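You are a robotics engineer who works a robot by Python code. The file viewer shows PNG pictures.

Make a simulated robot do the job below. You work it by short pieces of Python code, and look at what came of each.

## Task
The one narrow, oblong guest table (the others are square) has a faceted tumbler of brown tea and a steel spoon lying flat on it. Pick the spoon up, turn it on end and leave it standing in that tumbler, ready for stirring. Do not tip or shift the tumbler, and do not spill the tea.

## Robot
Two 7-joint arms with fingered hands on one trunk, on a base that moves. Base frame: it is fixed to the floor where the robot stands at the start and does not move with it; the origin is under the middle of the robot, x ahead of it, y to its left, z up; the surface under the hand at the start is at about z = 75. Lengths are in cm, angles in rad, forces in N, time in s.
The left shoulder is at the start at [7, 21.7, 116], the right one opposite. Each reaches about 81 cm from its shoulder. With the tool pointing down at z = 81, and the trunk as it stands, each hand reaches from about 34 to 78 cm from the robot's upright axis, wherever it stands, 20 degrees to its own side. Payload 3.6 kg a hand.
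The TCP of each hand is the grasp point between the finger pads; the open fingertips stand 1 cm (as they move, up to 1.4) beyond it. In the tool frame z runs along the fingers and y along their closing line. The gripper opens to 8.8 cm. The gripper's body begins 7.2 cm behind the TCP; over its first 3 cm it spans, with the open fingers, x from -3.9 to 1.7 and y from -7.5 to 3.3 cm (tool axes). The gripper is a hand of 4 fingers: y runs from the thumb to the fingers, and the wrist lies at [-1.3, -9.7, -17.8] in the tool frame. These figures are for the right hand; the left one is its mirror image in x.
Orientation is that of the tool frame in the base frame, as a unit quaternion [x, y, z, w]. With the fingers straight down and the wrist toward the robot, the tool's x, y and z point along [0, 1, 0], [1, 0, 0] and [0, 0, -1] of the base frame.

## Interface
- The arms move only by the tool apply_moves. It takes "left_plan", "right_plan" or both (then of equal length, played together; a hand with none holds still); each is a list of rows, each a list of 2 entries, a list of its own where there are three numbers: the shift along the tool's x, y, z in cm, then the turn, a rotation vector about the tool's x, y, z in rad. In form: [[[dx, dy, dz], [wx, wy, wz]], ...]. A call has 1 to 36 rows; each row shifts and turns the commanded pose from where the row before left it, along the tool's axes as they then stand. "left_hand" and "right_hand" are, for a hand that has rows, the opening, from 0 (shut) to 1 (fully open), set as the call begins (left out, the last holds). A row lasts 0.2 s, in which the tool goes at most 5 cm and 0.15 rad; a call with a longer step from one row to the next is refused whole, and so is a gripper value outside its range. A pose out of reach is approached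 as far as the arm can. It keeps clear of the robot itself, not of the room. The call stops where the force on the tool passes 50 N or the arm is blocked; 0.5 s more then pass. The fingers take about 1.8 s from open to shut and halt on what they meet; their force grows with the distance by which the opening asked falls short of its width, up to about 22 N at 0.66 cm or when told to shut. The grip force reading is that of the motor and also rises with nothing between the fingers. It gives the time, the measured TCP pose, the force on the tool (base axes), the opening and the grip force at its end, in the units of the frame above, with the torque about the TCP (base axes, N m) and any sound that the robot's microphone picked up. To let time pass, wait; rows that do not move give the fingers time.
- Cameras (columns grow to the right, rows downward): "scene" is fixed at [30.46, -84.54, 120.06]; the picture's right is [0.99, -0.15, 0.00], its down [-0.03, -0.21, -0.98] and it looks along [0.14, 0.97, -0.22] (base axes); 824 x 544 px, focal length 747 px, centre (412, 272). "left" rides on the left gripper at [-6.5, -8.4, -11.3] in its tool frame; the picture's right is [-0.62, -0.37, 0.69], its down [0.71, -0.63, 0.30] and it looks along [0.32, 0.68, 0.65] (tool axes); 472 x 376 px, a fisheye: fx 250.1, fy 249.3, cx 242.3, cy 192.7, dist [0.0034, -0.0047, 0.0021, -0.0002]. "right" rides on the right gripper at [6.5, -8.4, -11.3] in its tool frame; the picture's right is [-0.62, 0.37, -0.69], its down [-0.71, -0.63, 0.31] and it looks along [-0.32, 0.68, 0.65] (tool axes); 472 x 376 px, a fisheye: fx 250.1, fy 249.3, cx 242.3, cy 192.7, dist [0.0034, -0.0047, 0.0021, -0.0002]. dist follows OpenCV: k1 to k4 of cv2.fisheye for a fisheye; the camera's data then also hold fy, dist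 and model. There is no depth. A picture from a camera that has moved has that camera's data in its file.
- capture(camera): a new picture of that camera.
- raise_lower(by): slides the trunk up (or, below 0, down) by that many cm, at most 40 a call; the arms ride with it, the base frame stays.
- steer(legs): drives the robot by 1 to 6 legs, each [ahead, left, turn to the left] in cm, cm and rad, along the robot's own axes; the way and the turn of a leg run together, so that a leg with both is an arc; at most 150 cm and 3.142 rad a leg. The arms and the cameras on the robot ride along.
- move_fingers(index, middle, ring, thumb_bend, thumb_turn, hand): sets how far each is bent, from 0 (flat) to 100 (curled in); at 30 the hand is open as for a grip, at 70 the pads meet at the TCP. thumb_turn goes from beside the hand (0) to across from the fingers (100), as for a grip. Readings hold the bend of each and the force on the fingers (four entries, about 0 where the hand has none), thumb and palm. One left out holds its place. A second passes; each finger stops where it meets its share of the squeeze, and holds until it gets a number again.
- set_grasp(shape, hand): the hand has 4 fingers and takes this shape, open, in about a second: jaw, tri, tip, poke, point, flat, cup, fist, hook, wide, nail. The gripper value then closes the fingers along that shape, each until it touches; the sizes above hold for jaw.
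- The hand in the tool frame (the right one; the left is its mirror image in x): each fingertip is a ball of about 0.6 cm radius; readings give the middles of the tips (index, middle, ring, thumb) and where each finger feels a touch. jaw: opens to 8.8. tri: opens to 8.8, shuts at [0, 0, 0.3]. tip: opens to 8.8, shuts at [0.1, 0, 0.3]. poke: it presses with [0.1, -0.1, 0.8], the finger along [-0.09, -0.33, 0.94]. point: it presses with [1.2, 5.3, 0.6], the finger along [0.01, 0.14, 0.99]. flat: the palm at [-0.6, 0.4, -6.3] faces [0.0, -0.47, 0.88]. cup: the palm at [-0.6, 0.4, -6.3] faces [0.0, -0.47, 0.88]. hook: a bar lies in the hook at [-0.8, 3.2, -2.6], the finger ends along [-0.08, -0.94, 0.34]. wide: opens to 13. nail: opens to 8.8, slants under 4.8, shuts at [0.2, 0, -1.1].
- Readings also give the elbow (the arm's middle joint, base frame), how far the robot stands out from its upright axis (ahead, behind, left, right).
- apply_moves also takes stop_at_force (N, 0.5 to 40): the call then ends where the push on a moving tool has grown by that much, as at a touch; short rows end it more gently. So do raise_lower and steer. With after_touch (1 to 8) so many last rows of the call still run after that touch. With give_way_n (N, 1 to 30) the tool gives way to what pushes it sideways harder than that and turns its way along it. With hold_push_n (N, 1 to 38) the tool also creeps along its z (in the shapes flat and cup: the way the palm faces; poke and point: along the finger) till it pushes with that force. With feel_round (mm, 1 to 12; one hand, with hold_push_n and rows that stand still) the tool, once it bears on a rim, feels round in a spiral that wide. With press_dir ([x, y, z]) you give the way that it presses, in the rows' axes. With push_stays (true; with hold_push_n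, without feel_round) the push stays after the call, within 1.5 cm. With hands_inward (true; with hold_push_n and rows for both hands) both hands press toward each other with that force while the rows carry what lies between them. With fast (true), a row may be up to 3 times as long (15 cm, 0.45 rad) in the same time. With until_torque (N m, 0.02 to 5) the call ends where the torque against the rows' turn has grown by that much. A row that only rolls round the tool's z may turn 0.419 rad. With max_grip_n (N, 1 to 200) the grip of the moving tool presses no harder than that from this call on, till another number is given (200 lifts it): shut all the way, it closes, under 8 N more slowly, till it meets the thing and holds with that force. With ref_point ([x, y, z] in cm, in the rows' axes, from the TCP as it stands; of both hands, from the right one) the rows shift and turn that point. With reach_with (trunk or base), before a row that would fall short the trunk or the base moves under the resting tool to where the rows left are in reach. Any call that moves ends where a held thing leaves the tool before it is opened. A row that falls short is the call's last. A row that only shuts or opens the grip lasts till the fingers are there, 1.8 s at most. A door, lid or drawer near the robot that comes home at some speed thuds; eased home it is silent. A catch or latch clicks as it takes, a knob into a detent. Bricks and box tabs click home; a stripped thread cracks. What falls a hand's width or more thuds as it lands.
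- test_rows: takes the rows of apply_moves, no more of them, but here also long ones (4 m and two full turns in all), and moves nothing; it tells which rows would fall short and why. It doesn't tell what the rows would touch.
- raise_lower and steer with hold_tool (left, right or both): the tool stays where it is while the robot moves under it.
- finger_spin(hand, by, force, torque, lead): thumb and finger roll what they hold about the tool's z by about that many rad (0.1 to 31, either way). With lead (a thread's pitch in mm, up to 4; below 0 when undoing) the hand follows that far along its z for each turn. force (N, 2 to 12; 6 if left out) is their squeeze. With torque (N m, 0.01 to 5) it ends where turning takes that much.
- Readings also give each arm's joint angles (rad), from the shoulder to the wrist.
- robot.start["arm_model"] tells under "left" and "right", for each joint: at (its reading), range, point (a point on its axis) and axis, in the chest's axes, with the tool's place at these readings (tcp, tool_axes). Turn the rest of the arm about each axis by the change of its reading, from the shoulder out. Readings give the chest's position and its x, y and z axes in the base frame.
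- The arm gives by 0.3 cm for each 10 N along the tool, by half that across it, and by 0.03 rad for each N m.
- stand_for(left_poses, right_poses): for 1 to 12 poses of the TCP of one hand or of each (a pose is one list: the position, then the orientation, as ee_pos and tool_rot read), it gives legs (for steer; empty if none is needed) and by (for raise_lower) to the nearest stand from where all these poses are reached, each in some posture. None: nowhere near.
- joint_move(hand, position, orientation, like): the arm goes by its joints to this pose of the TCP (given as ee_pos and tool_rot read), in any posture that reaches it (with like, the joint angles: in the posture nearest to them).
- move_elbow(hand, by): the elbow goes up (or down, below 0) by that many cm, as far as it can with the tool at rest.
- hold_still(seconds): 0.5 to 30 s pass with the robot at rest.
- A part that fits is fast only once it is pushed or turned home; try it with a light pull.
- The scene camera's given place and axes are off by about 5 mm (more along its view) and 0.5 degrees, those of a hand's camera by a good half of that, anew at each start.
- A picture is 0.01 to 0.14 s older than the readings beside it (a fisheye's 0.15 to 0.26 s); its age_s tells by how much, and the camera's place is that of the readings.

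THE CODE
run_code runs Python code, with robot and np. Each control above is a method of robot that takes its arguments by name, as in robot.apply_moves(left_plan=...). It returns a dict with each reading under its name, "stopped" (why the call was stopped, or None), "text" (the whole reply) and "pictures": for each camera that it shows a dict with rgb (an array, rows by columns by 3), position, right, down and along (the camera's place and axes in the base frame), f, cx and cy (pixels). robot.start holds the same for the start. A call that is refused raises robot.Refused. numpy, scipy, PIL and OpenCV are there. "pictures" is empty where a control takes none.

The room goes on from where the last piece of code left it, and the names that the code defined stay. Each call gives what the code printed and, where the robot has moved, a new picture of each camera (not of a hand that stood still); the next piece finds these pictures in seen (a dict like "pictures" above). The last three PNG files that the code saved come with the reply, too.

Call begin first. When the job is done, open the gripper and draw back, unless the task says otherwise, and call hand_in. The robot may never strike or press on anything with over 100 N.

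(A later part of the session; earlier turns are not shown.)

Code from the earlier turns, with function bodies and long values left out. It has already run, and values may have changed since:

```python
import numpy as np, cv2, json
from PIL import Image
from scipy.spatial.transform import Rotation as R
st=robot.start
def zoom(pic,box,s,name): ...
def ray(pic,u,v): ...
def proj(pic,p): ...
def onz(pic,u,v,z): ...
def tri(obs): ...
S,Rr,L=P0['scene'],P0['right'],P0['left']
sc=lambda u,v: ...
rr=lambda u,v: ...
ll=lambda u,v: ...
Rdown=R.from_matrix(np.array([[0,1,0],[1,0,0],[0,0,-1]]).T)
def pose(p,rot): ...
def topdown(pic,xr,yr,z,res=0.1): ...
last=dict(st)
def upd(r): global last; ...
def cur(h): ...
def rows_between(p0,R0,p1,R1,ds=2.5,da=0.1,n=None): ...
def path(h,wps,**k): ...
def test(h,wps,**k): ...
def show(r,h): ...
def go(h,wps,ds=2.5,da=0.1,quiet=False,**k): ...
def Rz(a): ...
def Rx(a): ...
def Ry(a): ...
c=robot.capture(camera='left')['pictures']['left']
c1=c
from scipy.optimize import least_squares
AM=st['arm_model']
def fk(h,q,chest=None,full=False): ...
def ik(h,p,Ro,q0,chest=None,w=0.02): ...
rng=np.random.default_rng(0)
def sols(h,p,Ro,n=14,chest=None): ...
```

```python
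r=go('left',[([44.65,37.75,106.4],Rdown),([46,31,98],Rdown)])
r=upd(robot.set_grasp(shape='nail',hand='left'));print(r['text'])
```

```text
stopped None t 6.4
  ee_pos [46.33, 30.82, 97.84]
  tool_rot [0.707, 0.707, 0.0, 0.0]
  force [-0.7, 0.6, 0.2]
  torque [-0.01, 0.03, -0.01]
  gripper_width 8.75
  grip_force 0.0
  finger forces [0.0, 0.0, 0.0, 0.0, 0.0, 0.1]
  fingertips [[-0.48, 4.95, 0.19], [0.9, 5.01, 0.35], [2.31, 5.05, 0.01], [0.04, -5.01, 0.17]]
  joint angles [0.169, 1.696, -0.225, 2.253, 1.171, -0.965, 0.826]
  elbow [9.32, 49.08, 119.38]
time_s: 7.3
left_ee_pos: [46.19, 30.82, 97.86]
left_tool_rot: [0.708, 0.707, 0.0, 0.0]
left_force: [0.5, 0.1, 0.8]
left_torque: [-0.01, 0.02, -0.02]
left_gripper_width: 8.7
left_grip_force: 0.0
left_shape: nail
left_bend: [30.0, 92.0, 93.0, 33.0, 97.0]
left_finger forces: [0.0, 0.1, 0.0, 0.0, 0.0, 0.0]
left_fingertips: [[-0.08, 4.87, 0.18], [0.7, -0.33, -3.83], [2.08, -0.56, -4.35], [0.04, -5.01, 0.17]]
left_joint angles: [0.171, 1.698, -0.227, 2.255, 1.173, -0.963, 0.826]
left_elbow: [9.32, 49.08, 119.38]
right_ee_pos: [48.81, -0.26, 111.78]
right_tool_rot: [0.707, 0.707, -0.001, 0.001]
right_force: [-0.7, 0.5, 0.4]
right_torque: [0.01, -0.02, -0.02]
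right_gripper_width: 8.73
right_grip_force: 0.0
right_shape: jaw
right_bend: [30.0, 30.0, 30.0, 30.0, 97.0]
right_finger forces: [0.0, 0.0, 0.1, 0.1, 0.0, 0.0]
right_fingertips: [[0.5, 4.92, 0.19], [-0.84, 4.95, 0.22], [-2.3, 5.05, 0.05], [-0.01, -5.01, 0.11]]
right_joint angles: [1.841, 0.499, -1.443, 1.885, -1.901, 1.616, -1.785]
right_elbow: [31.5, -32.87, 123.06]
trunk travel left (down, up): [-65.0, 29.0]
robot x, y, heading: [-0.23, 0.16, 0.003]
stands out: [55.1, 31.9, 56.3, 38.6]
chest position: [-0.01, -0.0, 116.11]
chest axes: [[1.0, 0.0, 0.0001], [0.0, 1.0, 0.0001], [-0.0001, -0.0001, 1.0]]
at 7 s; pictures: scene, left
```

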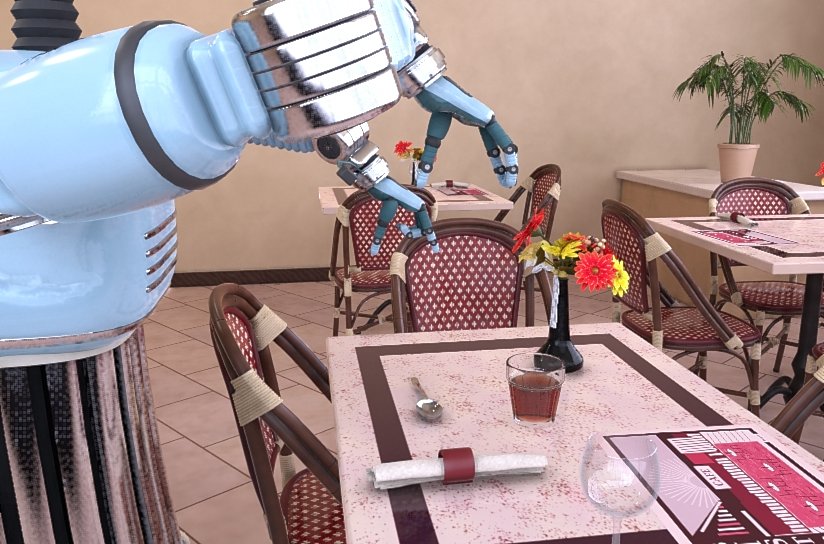

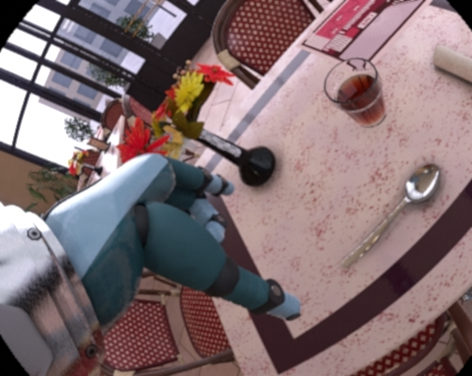

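```python
pics={'L0':L,'L1':seen['left'],'c1':c1}
r=upd(robot.move_elbow(hand='left',by=-12));show(r,'left')
r=go('left',[([48,28,86],Rdown)],left_hand=0.35)
pics['L2']=robot.capture(camera='left')['pictures']['left']
zoom(pics['L2'],(172,60,472,376),3.5,'a.png')
for yaw in (-0.8,-1.2):
    Ra=Rz(yaw)*Rx(np.radians(85))*Rdown; Rb=Rz(yaw)*Rx(np.radians(62))*Rdown
    off=Rz(yaw).apply([0,4.5,0])
    print('--- yaw',yaw)
    test('left',[([48,28,76],Rdown),([48,28,98],Rdown),([54,18,103],Ra),([62.6,13.4,103],Ra),([62.6,13.4,92],Ra),(np.array([62.6,13.4,88.5])+off,Rb)],ds=8,da=0.2)
```

```text
stopped None t 9.7
  ee_pos [46.31, 30.88, 98.03]
  tool_rot [0.708, 0.707, 0.0, 0.0]
  force [0.9, -0.6, 0.1]
  torque [0.03, 0.02, -0.01]
  gripper_width 8.77
  grip_force 0.1
  finger forces [0.1, 0.0, 0.2, 0.0, 0.0, 0.0]
  fingertips [[0.04, 4.93, 0.21], [0.65, -0.28, -3.94], [2.09, -0.53, -4.74], [0.04, -5.01, 0.17]]
  joint angles [0.49, 1.625, -0.503, 2.255, 1.159, -1.037, 0.787]
  elbow [9.15, 49.66, 117.23]
stopped None t 11.1
  ee_pos [47.82, 28.08, 85.61]
  tool_rot [0.708, 0.707, 0.0, 0.0]
  force [-0.3, -0.5, 0.2]
  torque [0.0, 0.02, 0.0]
  gripper_width 3.65
  grip_force 5.7
  finger forces [0.0, 0.0, 0.0, 0.1, 0.0, 0.0]
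  fingertips [[-0.1, 2.09, -0.98], [0.65, -0.28, -3.94], [2.09, -0.53, -4.74], [0.04, -2.77, -1.12]]
  joint angles [0.349, 1.312, -0.663, 2.126, 0.717, -0.988, 0.878]
  elbow [12.24, 48.1, 107.84]
--- yaw -0.8
every row is in reach
left fingertips at the last pose, as now bent (base frame): [[66.7, 14.4, 89.1], [63.4, 14.7, 91.1], [63.1, 14.8, 92.7], [63.1, 17.9, 89.2]]
--- yaw -1.2
every row is in reach
left fingertips at the last pose, as now bent (base frame): [[66.7, 12.7, 89.0], [63.7, 14.2, 91.1], [63.6, 14.5, 92.7], [64.8, 17.3, 89.2]]
at 11 s; pictures: scene, left, a.png
```

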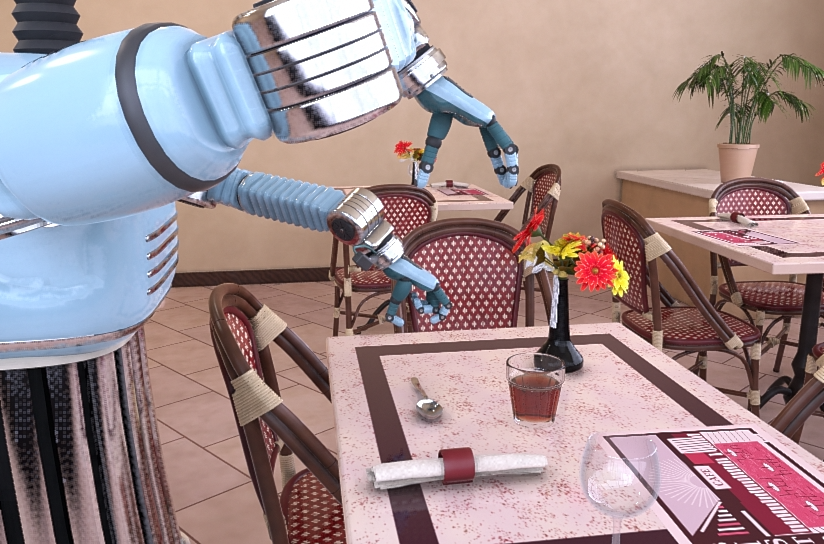

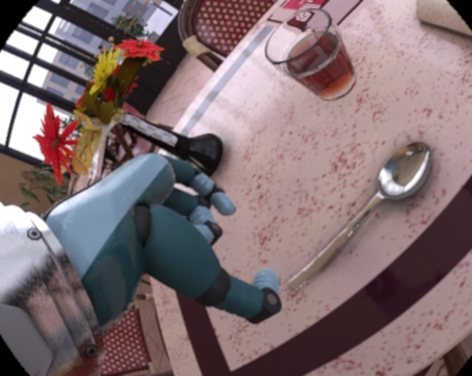

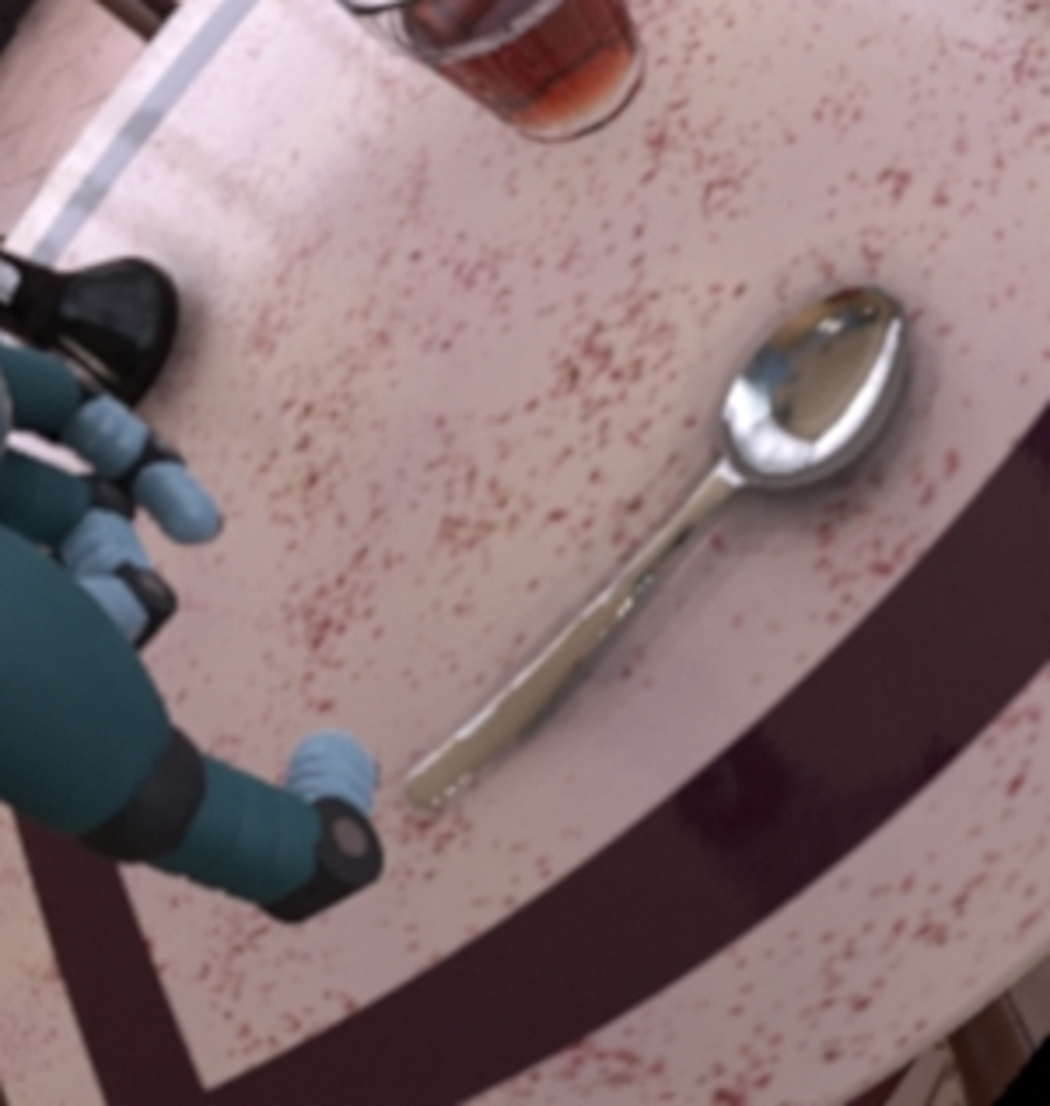

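```python
r=go('left',[([54,29,84],Ry(0.25)*Rdown)],quiet=True)
pics['L3']=robot.capture(camera='left')['pictures']['left']
r=go('left',[([48,28,84],Rdown),([45,28,80.5],Rdown)])
pics['L4']=robot.capture(camera='left')['pictures']['left']
ims=[topdown(pics[k],(44,52),(12,36),75.5,0.02) for k in ('L2','L3','L4')]
Image.fromarray(np.vstack(ims)).save('a.png')
zoom(pics['L4'],(172,20,472,336),3.5,'b.png')
zoom(pics['L3'],(172,60,472,376),3.5,'c.png')
for k in ('L2','L3','L4'): print(pics[k]['position'])
```

```text
stopped None t 13.7
  ee_pos [44.78, 28.26, 80.76]
  tool_rot [0.707, 0.707, 0.002, 0.001]
  force [-0.4, 0.5, -1.3]
  torque [-0.01, -0.05, -0.01]
  gripper_width 3.13
  grip_force 0.0
  finger forces [0.0, 0.0, 0.1, 0.0, 0.1, 0.1]
  fingertips [[-0.16, 2.09, -1.1], [0.65, -0.28, -3.94], [2.15, -0.6, -4.53], [-0.25, -2.21, -1.17]]
  joint angles [0.182, 1.344, -0.682, 2.15, 0.534, -0.874, 1.018]
  elbow [10.85, 48.1, 108.46]
[39.49 21.75 97.1 ]
[48.66 22.64 97.26]
[36.33 21.74 92.  ]
at 14 s; pictures: scene, left, a.png, b.png, c.png
```

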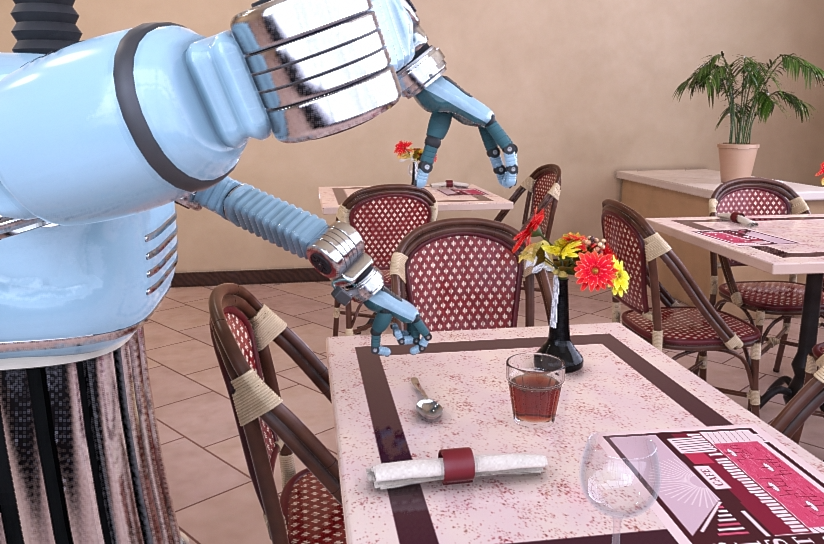

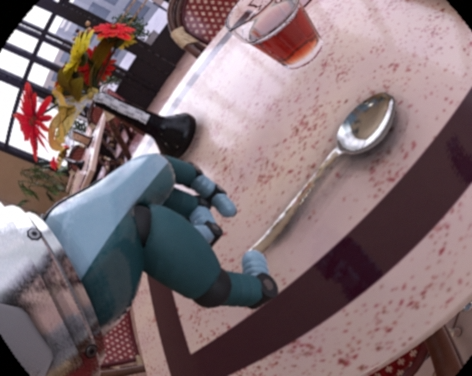

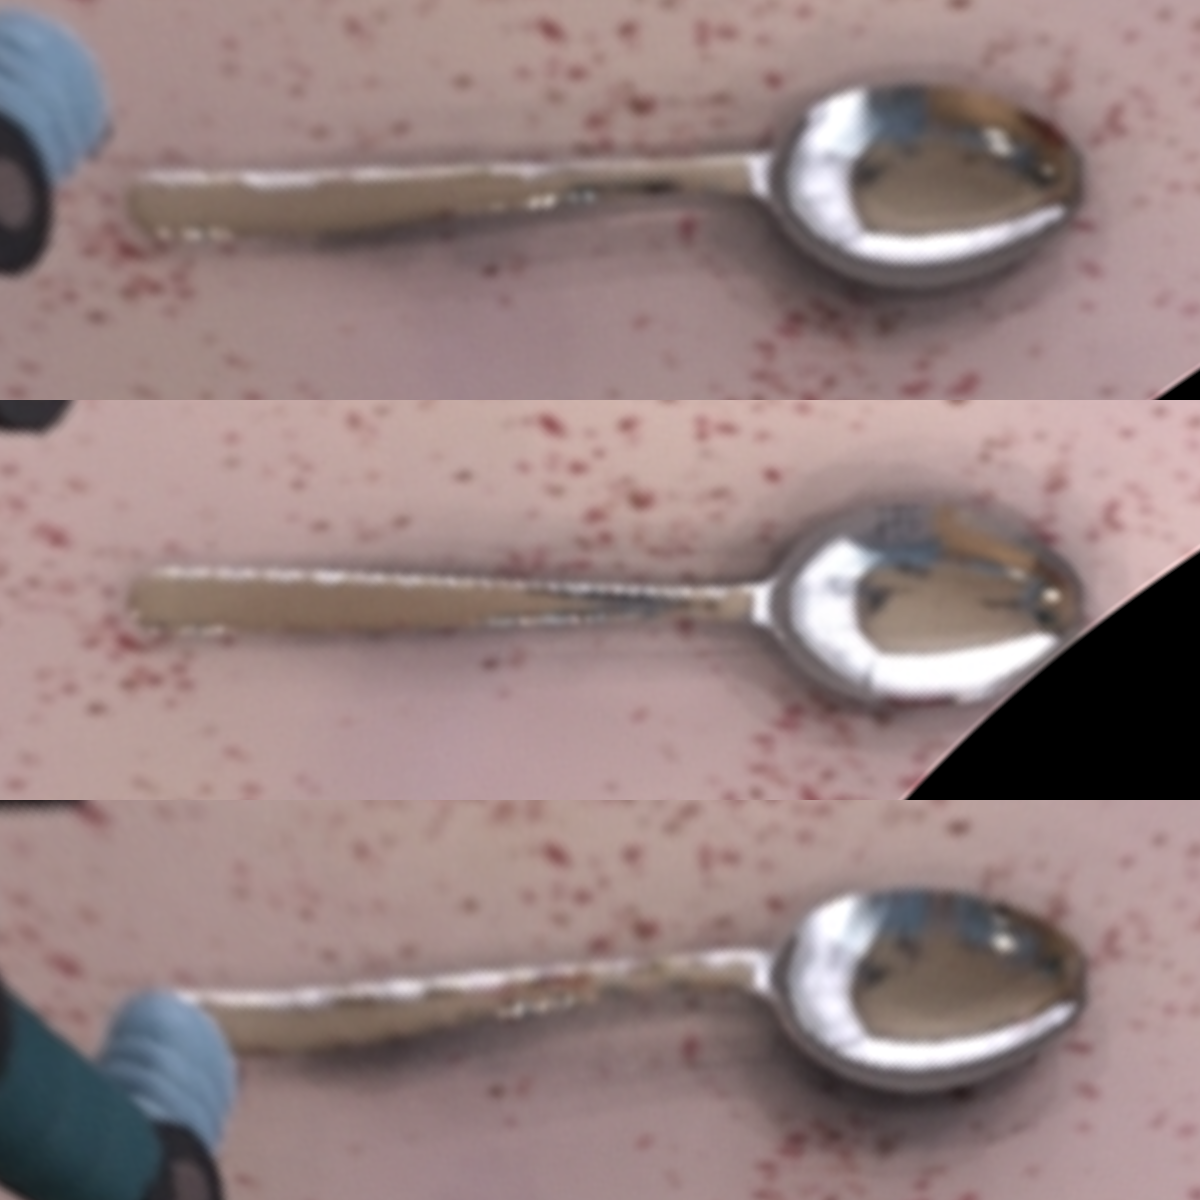

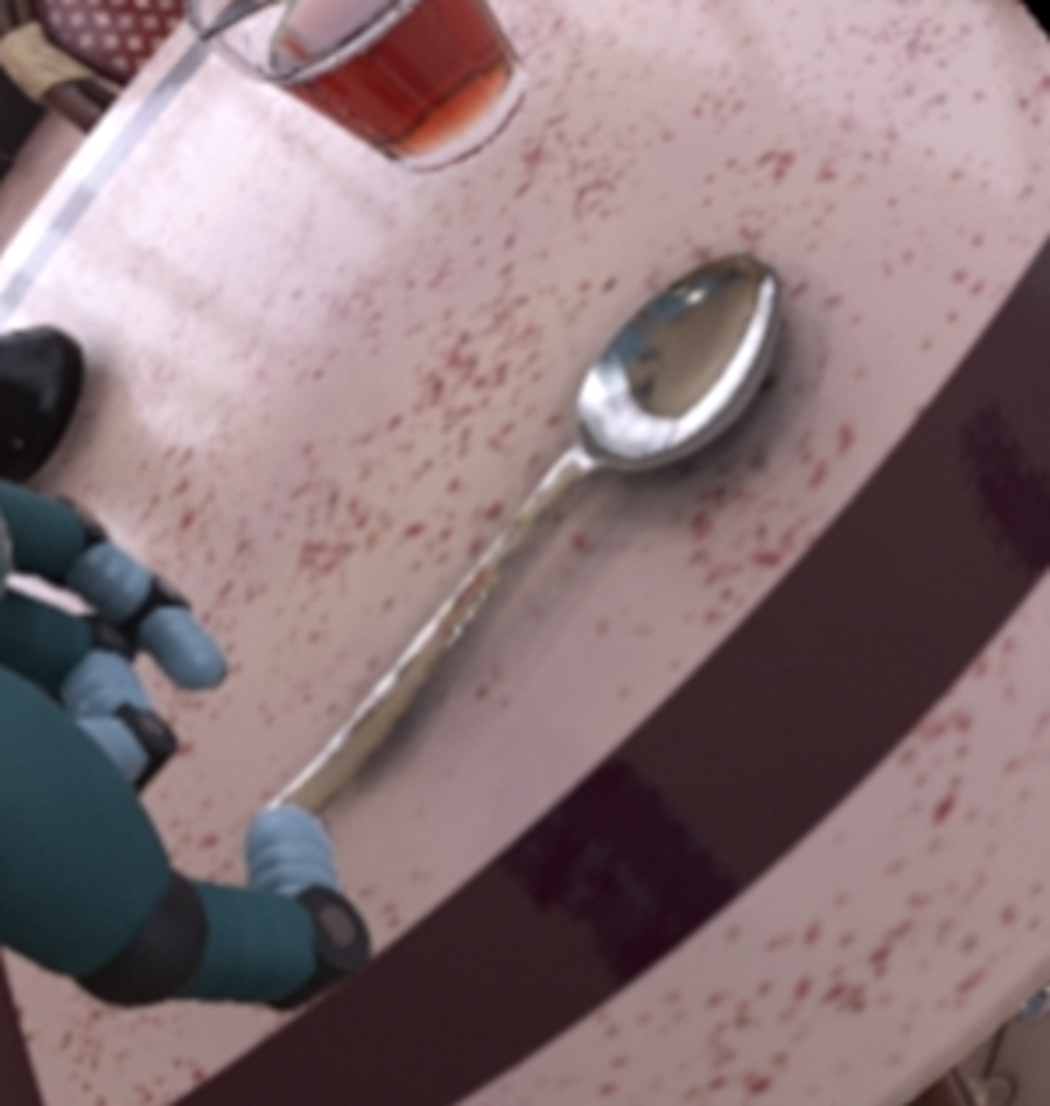

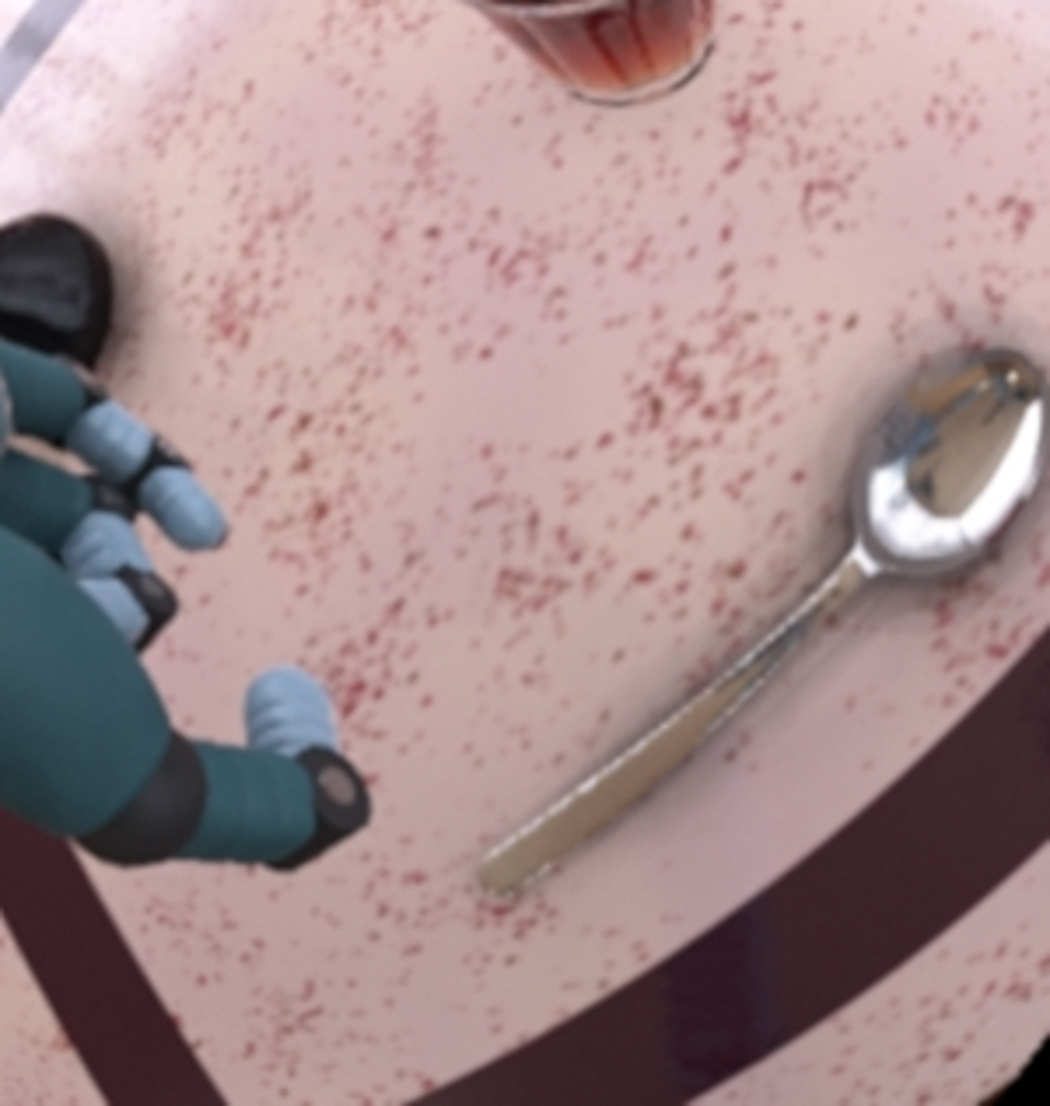

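```python
test('right',[([45,-15,110],Rz(0.7)*Rdown)])
r=go('right',[([45,-15,110],Rz(0.7)*Rdown)])
r=go('left',[([48.0,27.5,79.5],Rdown)],left_hand=0.27,quiet=True)
r=go('left',[([48.0,27.5,76.5],Rdown)],ds=1.0,stop_at_force=4)
pics['L5']=robot.capture(camera='left')['pictures']['left']
s=robot.capture(camera='scene')['pictures']['scene']
zoom(pics['L5'],(150,100,400,340),4.5,'a.png');zoom(s,(350,310,480,430),8,'b.png')
```

```text
every row is in reach
right fingertips at the last pose, as now bent (base frame): [[48.4, -11.5, 109.6], [49.4, -12.5, 109.5], [50.3, -13.5, 109.8], [41.1, -18.2, 109.7]]
stopped None t 15.7
  ee_pos [44.9, -14.94, 109.86]
  tool_rot [0.421, 0.907, 0.002, 0.003]
  force [-0.3, 0.3, 0.2]
  torque [0.0, 0.0, -0.01]
  gripper_width 8.73
  grip_force 0.0
  finger forces [0.0, 0.0, 0.0, 0.0, 0.1, 0.1]
  fingertips [[0.5, 4.92, 0.19], [-0.84, 4.95, 0.22], [-2.3, 5.05, 0.05], [-0.01, -5.01, 0.11]]
  joint angles [1.655, 1.208, -1.276, 2.173, -1.522, 1.234, -2.834]
  elbow [19.28, -46.68, 117.49]
stopped None t 18.3
  ee_pos [47.75, 27.63, 76.49]
  tool_rot [0.707, 0.707, 0.0, 0.001]
  force [-0.7, -0.8, 0.6]
  torque [-0.02, 0.02, -0.03]
  gripper_width 2.33
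  grip_force 0.0
  finger forces [0.0, 0.1, 0.1, 0.0, 0.0, 0.0]
  fingertips [[-0.24, 1.8, -0.98], [0.66, -0.29, -3.9], [2.11, -0.53, -4.6], [-0.17, -1.87, -1.17]]
  joint angles [0.234, 1.14, -0.728, 1.957, 0.483, -0.871, 0.904]
  elbow [12.31, 45.73, 103.14]
at 18 s; pictures: scene, right, left, a.png, b.png
```

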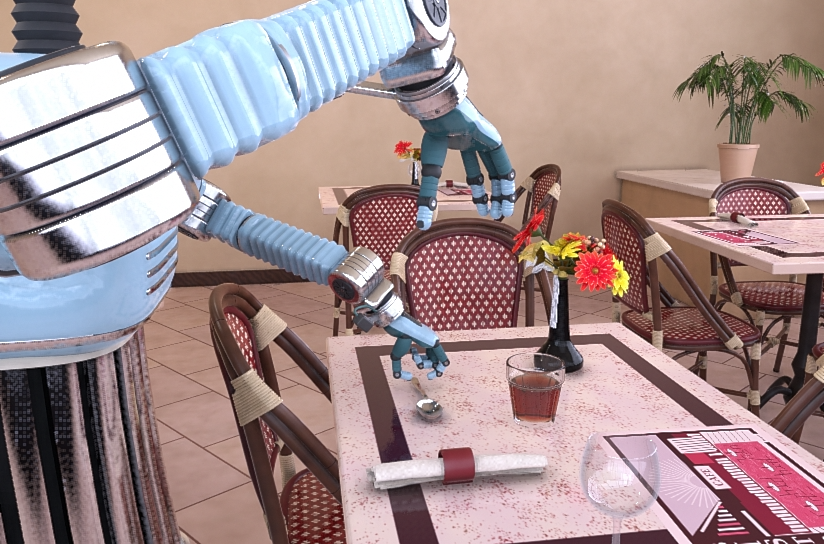

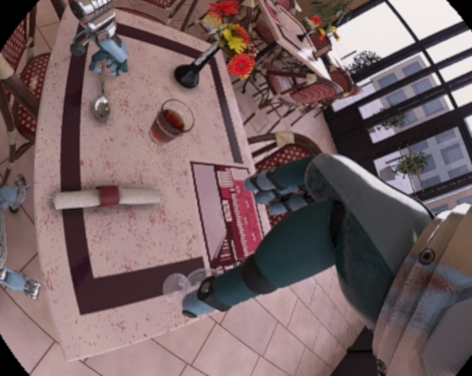

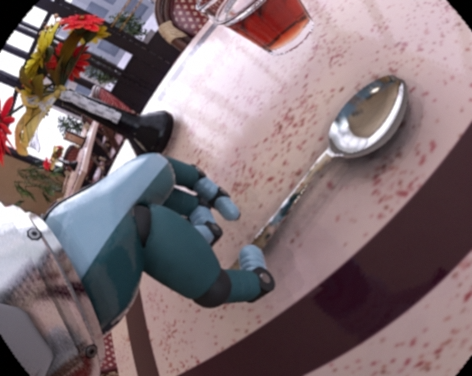

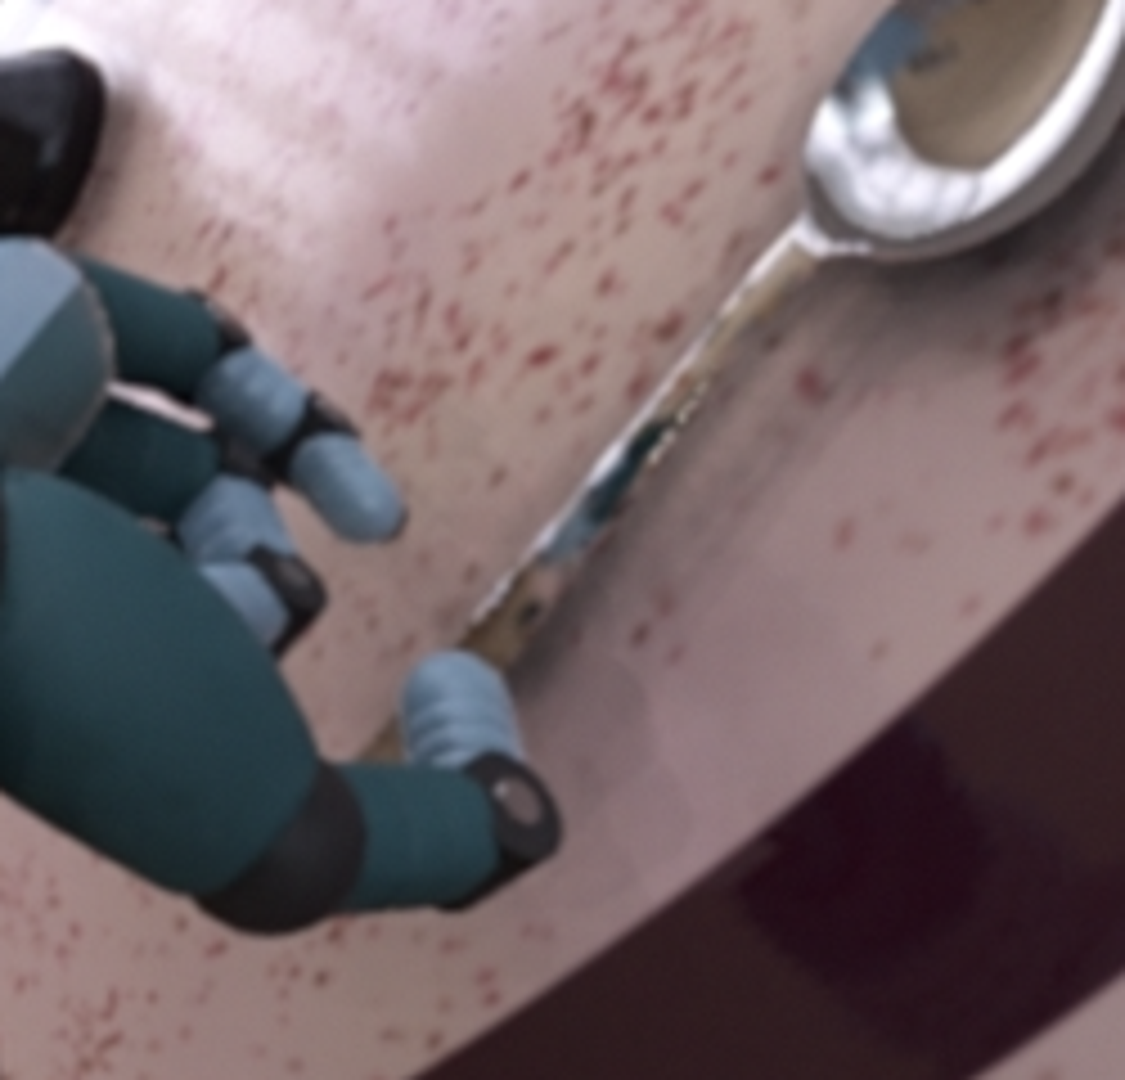

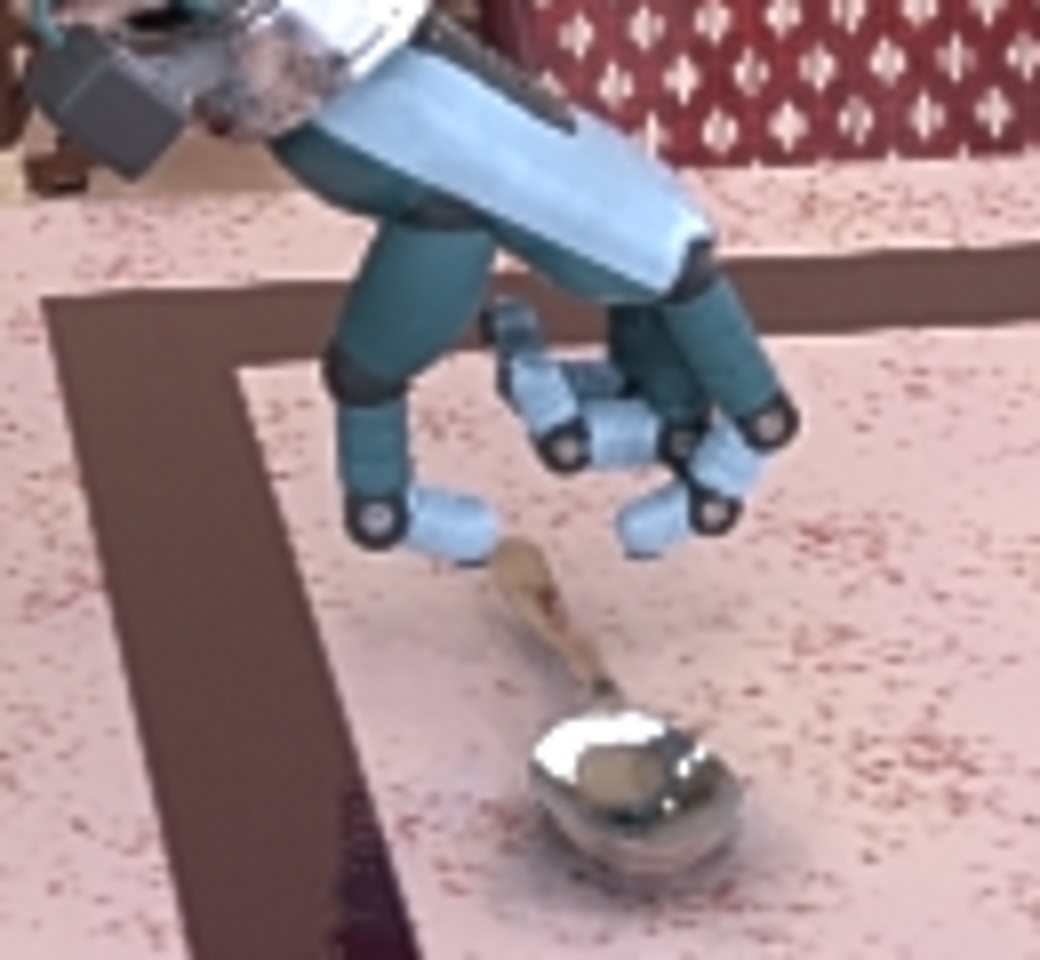

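```python
def rel(h,d,n=1,**k):
    p,Rk=cur(h); rows=[[Rk.inv().apply(np.array(d,float)/n).tolist(),[0,0,0]]]*n
    return upd(robot.apply_moves(**{h+'_plan':rows},**k))
r=rel('left',[0.15,-0.2,-1.2],3,stop_at_force=3);show(r,'left')
r=rel('left',[0,0,-1.5],12,stop_at_force=2.5);show(r,'left')
pics['L6']=robot.capture(camera='left')['pictures']['left']
s=robot.capture(camera='scene')['pictures']['scene']
zoom(pics['L6'],(150,100,400,340),4.5,'a.png');zoom(s,(370,340,470,430),10,'b.png')
```

```text
stopped None t 19.3
  ee_pos [48.04, 27.32, 75.41]
  tool_rot [0.707, 0.707, 0.0, 0.001]
  force [0.8, 0.6, 0.2]
  torque [-0.01, -0.03, 0.0]
  gripper_width 2.33
  grip_force 0.0
  finger forces [0.1, 0.0, 0.1, 0.0, 0.1, 0.1]
  fingertips [[-0.24, 1.8, -0.98], [0.66, -0.29, -3.9], [2.11, -0.53, -4.6], [-0.17, -1.87, -1.17]]
  joint angles [0.255, 1.115, -0.768, 1.925, 0.457, -0.855, 0.916]
  elbow [12.62, 45.75, 102.62]
stopped stopped in row 9 (left hand): the force on the tool changed by as much as was asked; the commanded pose now lies on the row's line, as far along as the tool got t 21.7
  ee_pos [48.04, 27.39, 74.57]
  tool_rot [0.707, 0.707, 0.0, 0.001]
  force [-0.3, -0.6, 1.2]
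  torque [-0.02, -0.05, 0.02]
  gripper_width 2.37
  grip_force 0.1
  finger forces [1.3, 0.1, 0.0, 0.0, 0.1, 0.0]
  fingertips [[-0.21, 1.82, -1.15], [0.66, -0.29, -3.9], [2.11, -0.53, -4.6], [-0.17, -1.87, -1.17]]
  joint angles [0.25, 1.096, -0.773, 1.899, 0.44, -0.84, 0.913]
  elbow [12.74, 45.17, 102.37]
at 22 s; pictures: scene, left, a.png, b.png
```

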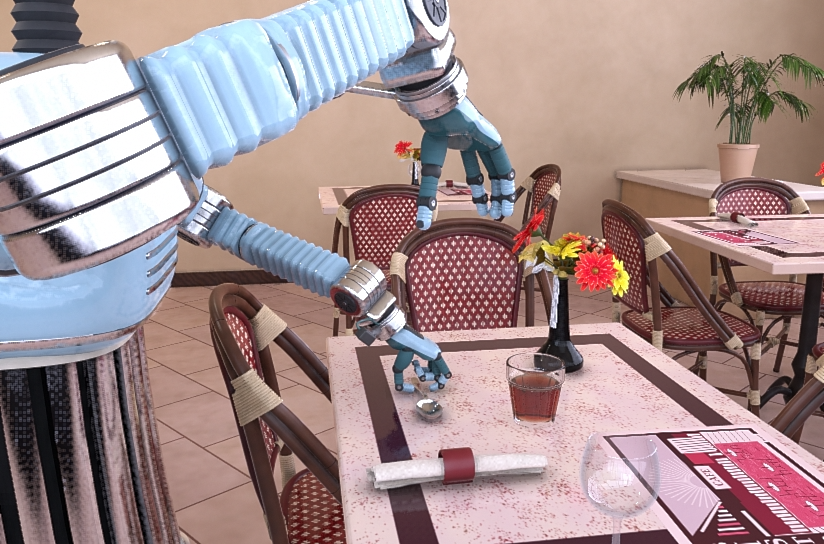

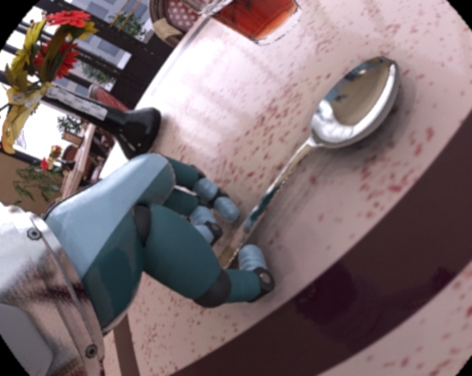

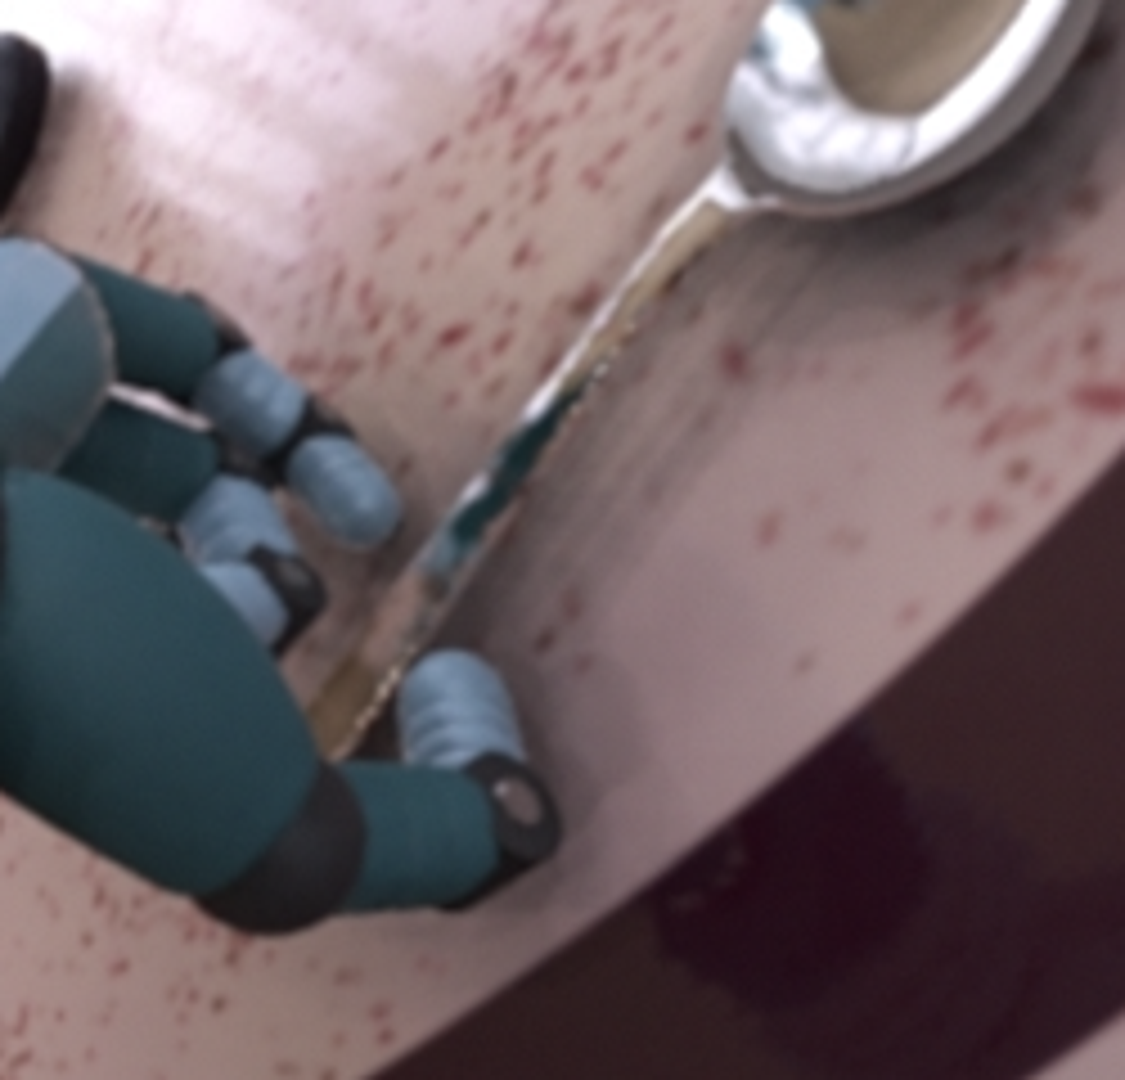

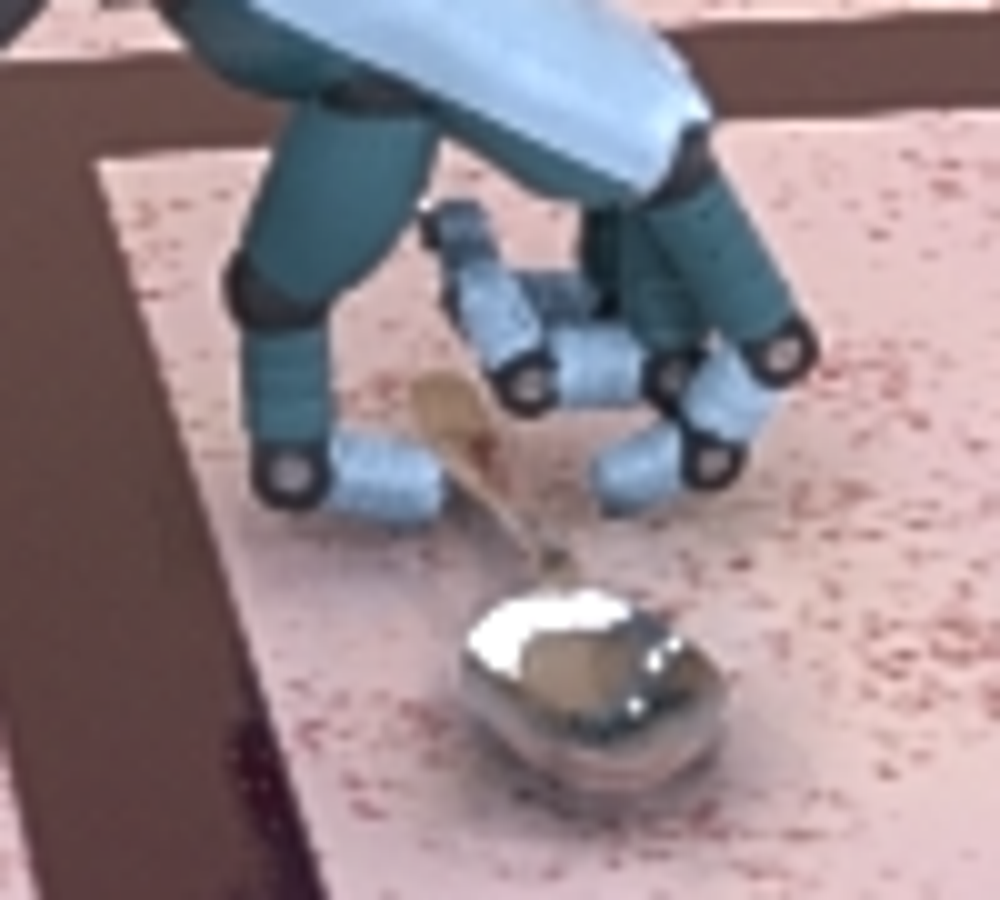

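```python
Z=[[0,0,0],[0,0,0]]
r=upd(robot.apply_moves(left_plan=[Z]*8,left_hand=0,max_grip_n=7,hold_push_n=2));print(r['text'])
def look(n,box=(370,330,470,430),s=10):
    pics[n]=robot.capture(camera='left')['pictures']['left']
    pics[n+'s']=robot.capture(camera='scene')['pictures']['scene']
    zoom(pics[n],(150,30,430,340),3.5,'a.png');zoom(pics[n+'s'],box,s,'b.png')
look('G0')
```

```text
time_s: 24.8
left_ee_pos: [48.06, 27.41, 74.35]
left_tool_rot: [0.707, 0.707, 0.0, 0.001]
left_force: [-0.8, -0.4, 2.0]
left_mean force: [-0.21, -0.07, 2.09]
left_torque: [0.0, -0.01, 0.02]
left_gripper_width: 0.01
left_grip_force: 7.1
left_shape: nail
left_bend: [76.0, 97.0, 98.0, 54.0, 100.0]
left_finger forces: [0.0, 0.0, 0.0, 0.0, 0.0, 0.0]
left_fingertips: [[-0.48, 0.18, -1.12], [0.71, -0.31, -4.51], [2.04, -0.55, -5.05], [-0.24, -0.58, -1.13]]
left_joint angles: [0.248, 1.094, -0.773, 1.897, 0.438, -0.838, 0.915]
left_elbow: [12.74, 45.17, 102.37]
right_ee_pos: [44.91, -14.96, 109.9]
right_tool_rot: [0.422, 0.907, 0.003, 0.002]
right_force: [-0.3, 0.6, 0.0]
right_mean force: [0.02, -0.12, 0.06]
right_torque: [0.0, -0.02, 0.0]
right_gripper_width: 8.73
right_grip_force: 0.0
right_shape: jaw
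right_bend: [30.0, 30.0, 30.0, 30.0, 97.0]
right_finger forces: [0.0, 0.0, 0.1, 0.0, 0.0, 0.0]
right_fingertips: [[0.5, 4.92, 0.19], [-0.84, 4.95, 0.22], [-2.3, 5.05, 0.05], [-0.01, -5.01, 0.11]]
right_joint angles: [1.656, 1.208, -1.278, 2.173, -1.524, 1.234, -2.831]
right_elbow: [19.36, -47.07, 117.9]
left joints allow a turn about the tool's z of: [3.491, -1.745]
trunk travel left (down, up): [-64.9, 29.1]
robot x, y, heading: [-0.23, 0.16, 0.003]
stands out: [52.1, 31.9, 53.0, 53.6]
chest position: [0.01, -0.02, 115.9]
chest axes: [[1.0, 0.0, 0.0002], [0.0, 1.0, 0.0002], [-0.0002, -0.0002, 1.0]]
at 25 s; pictures: scene, left, a.png, b.png
```

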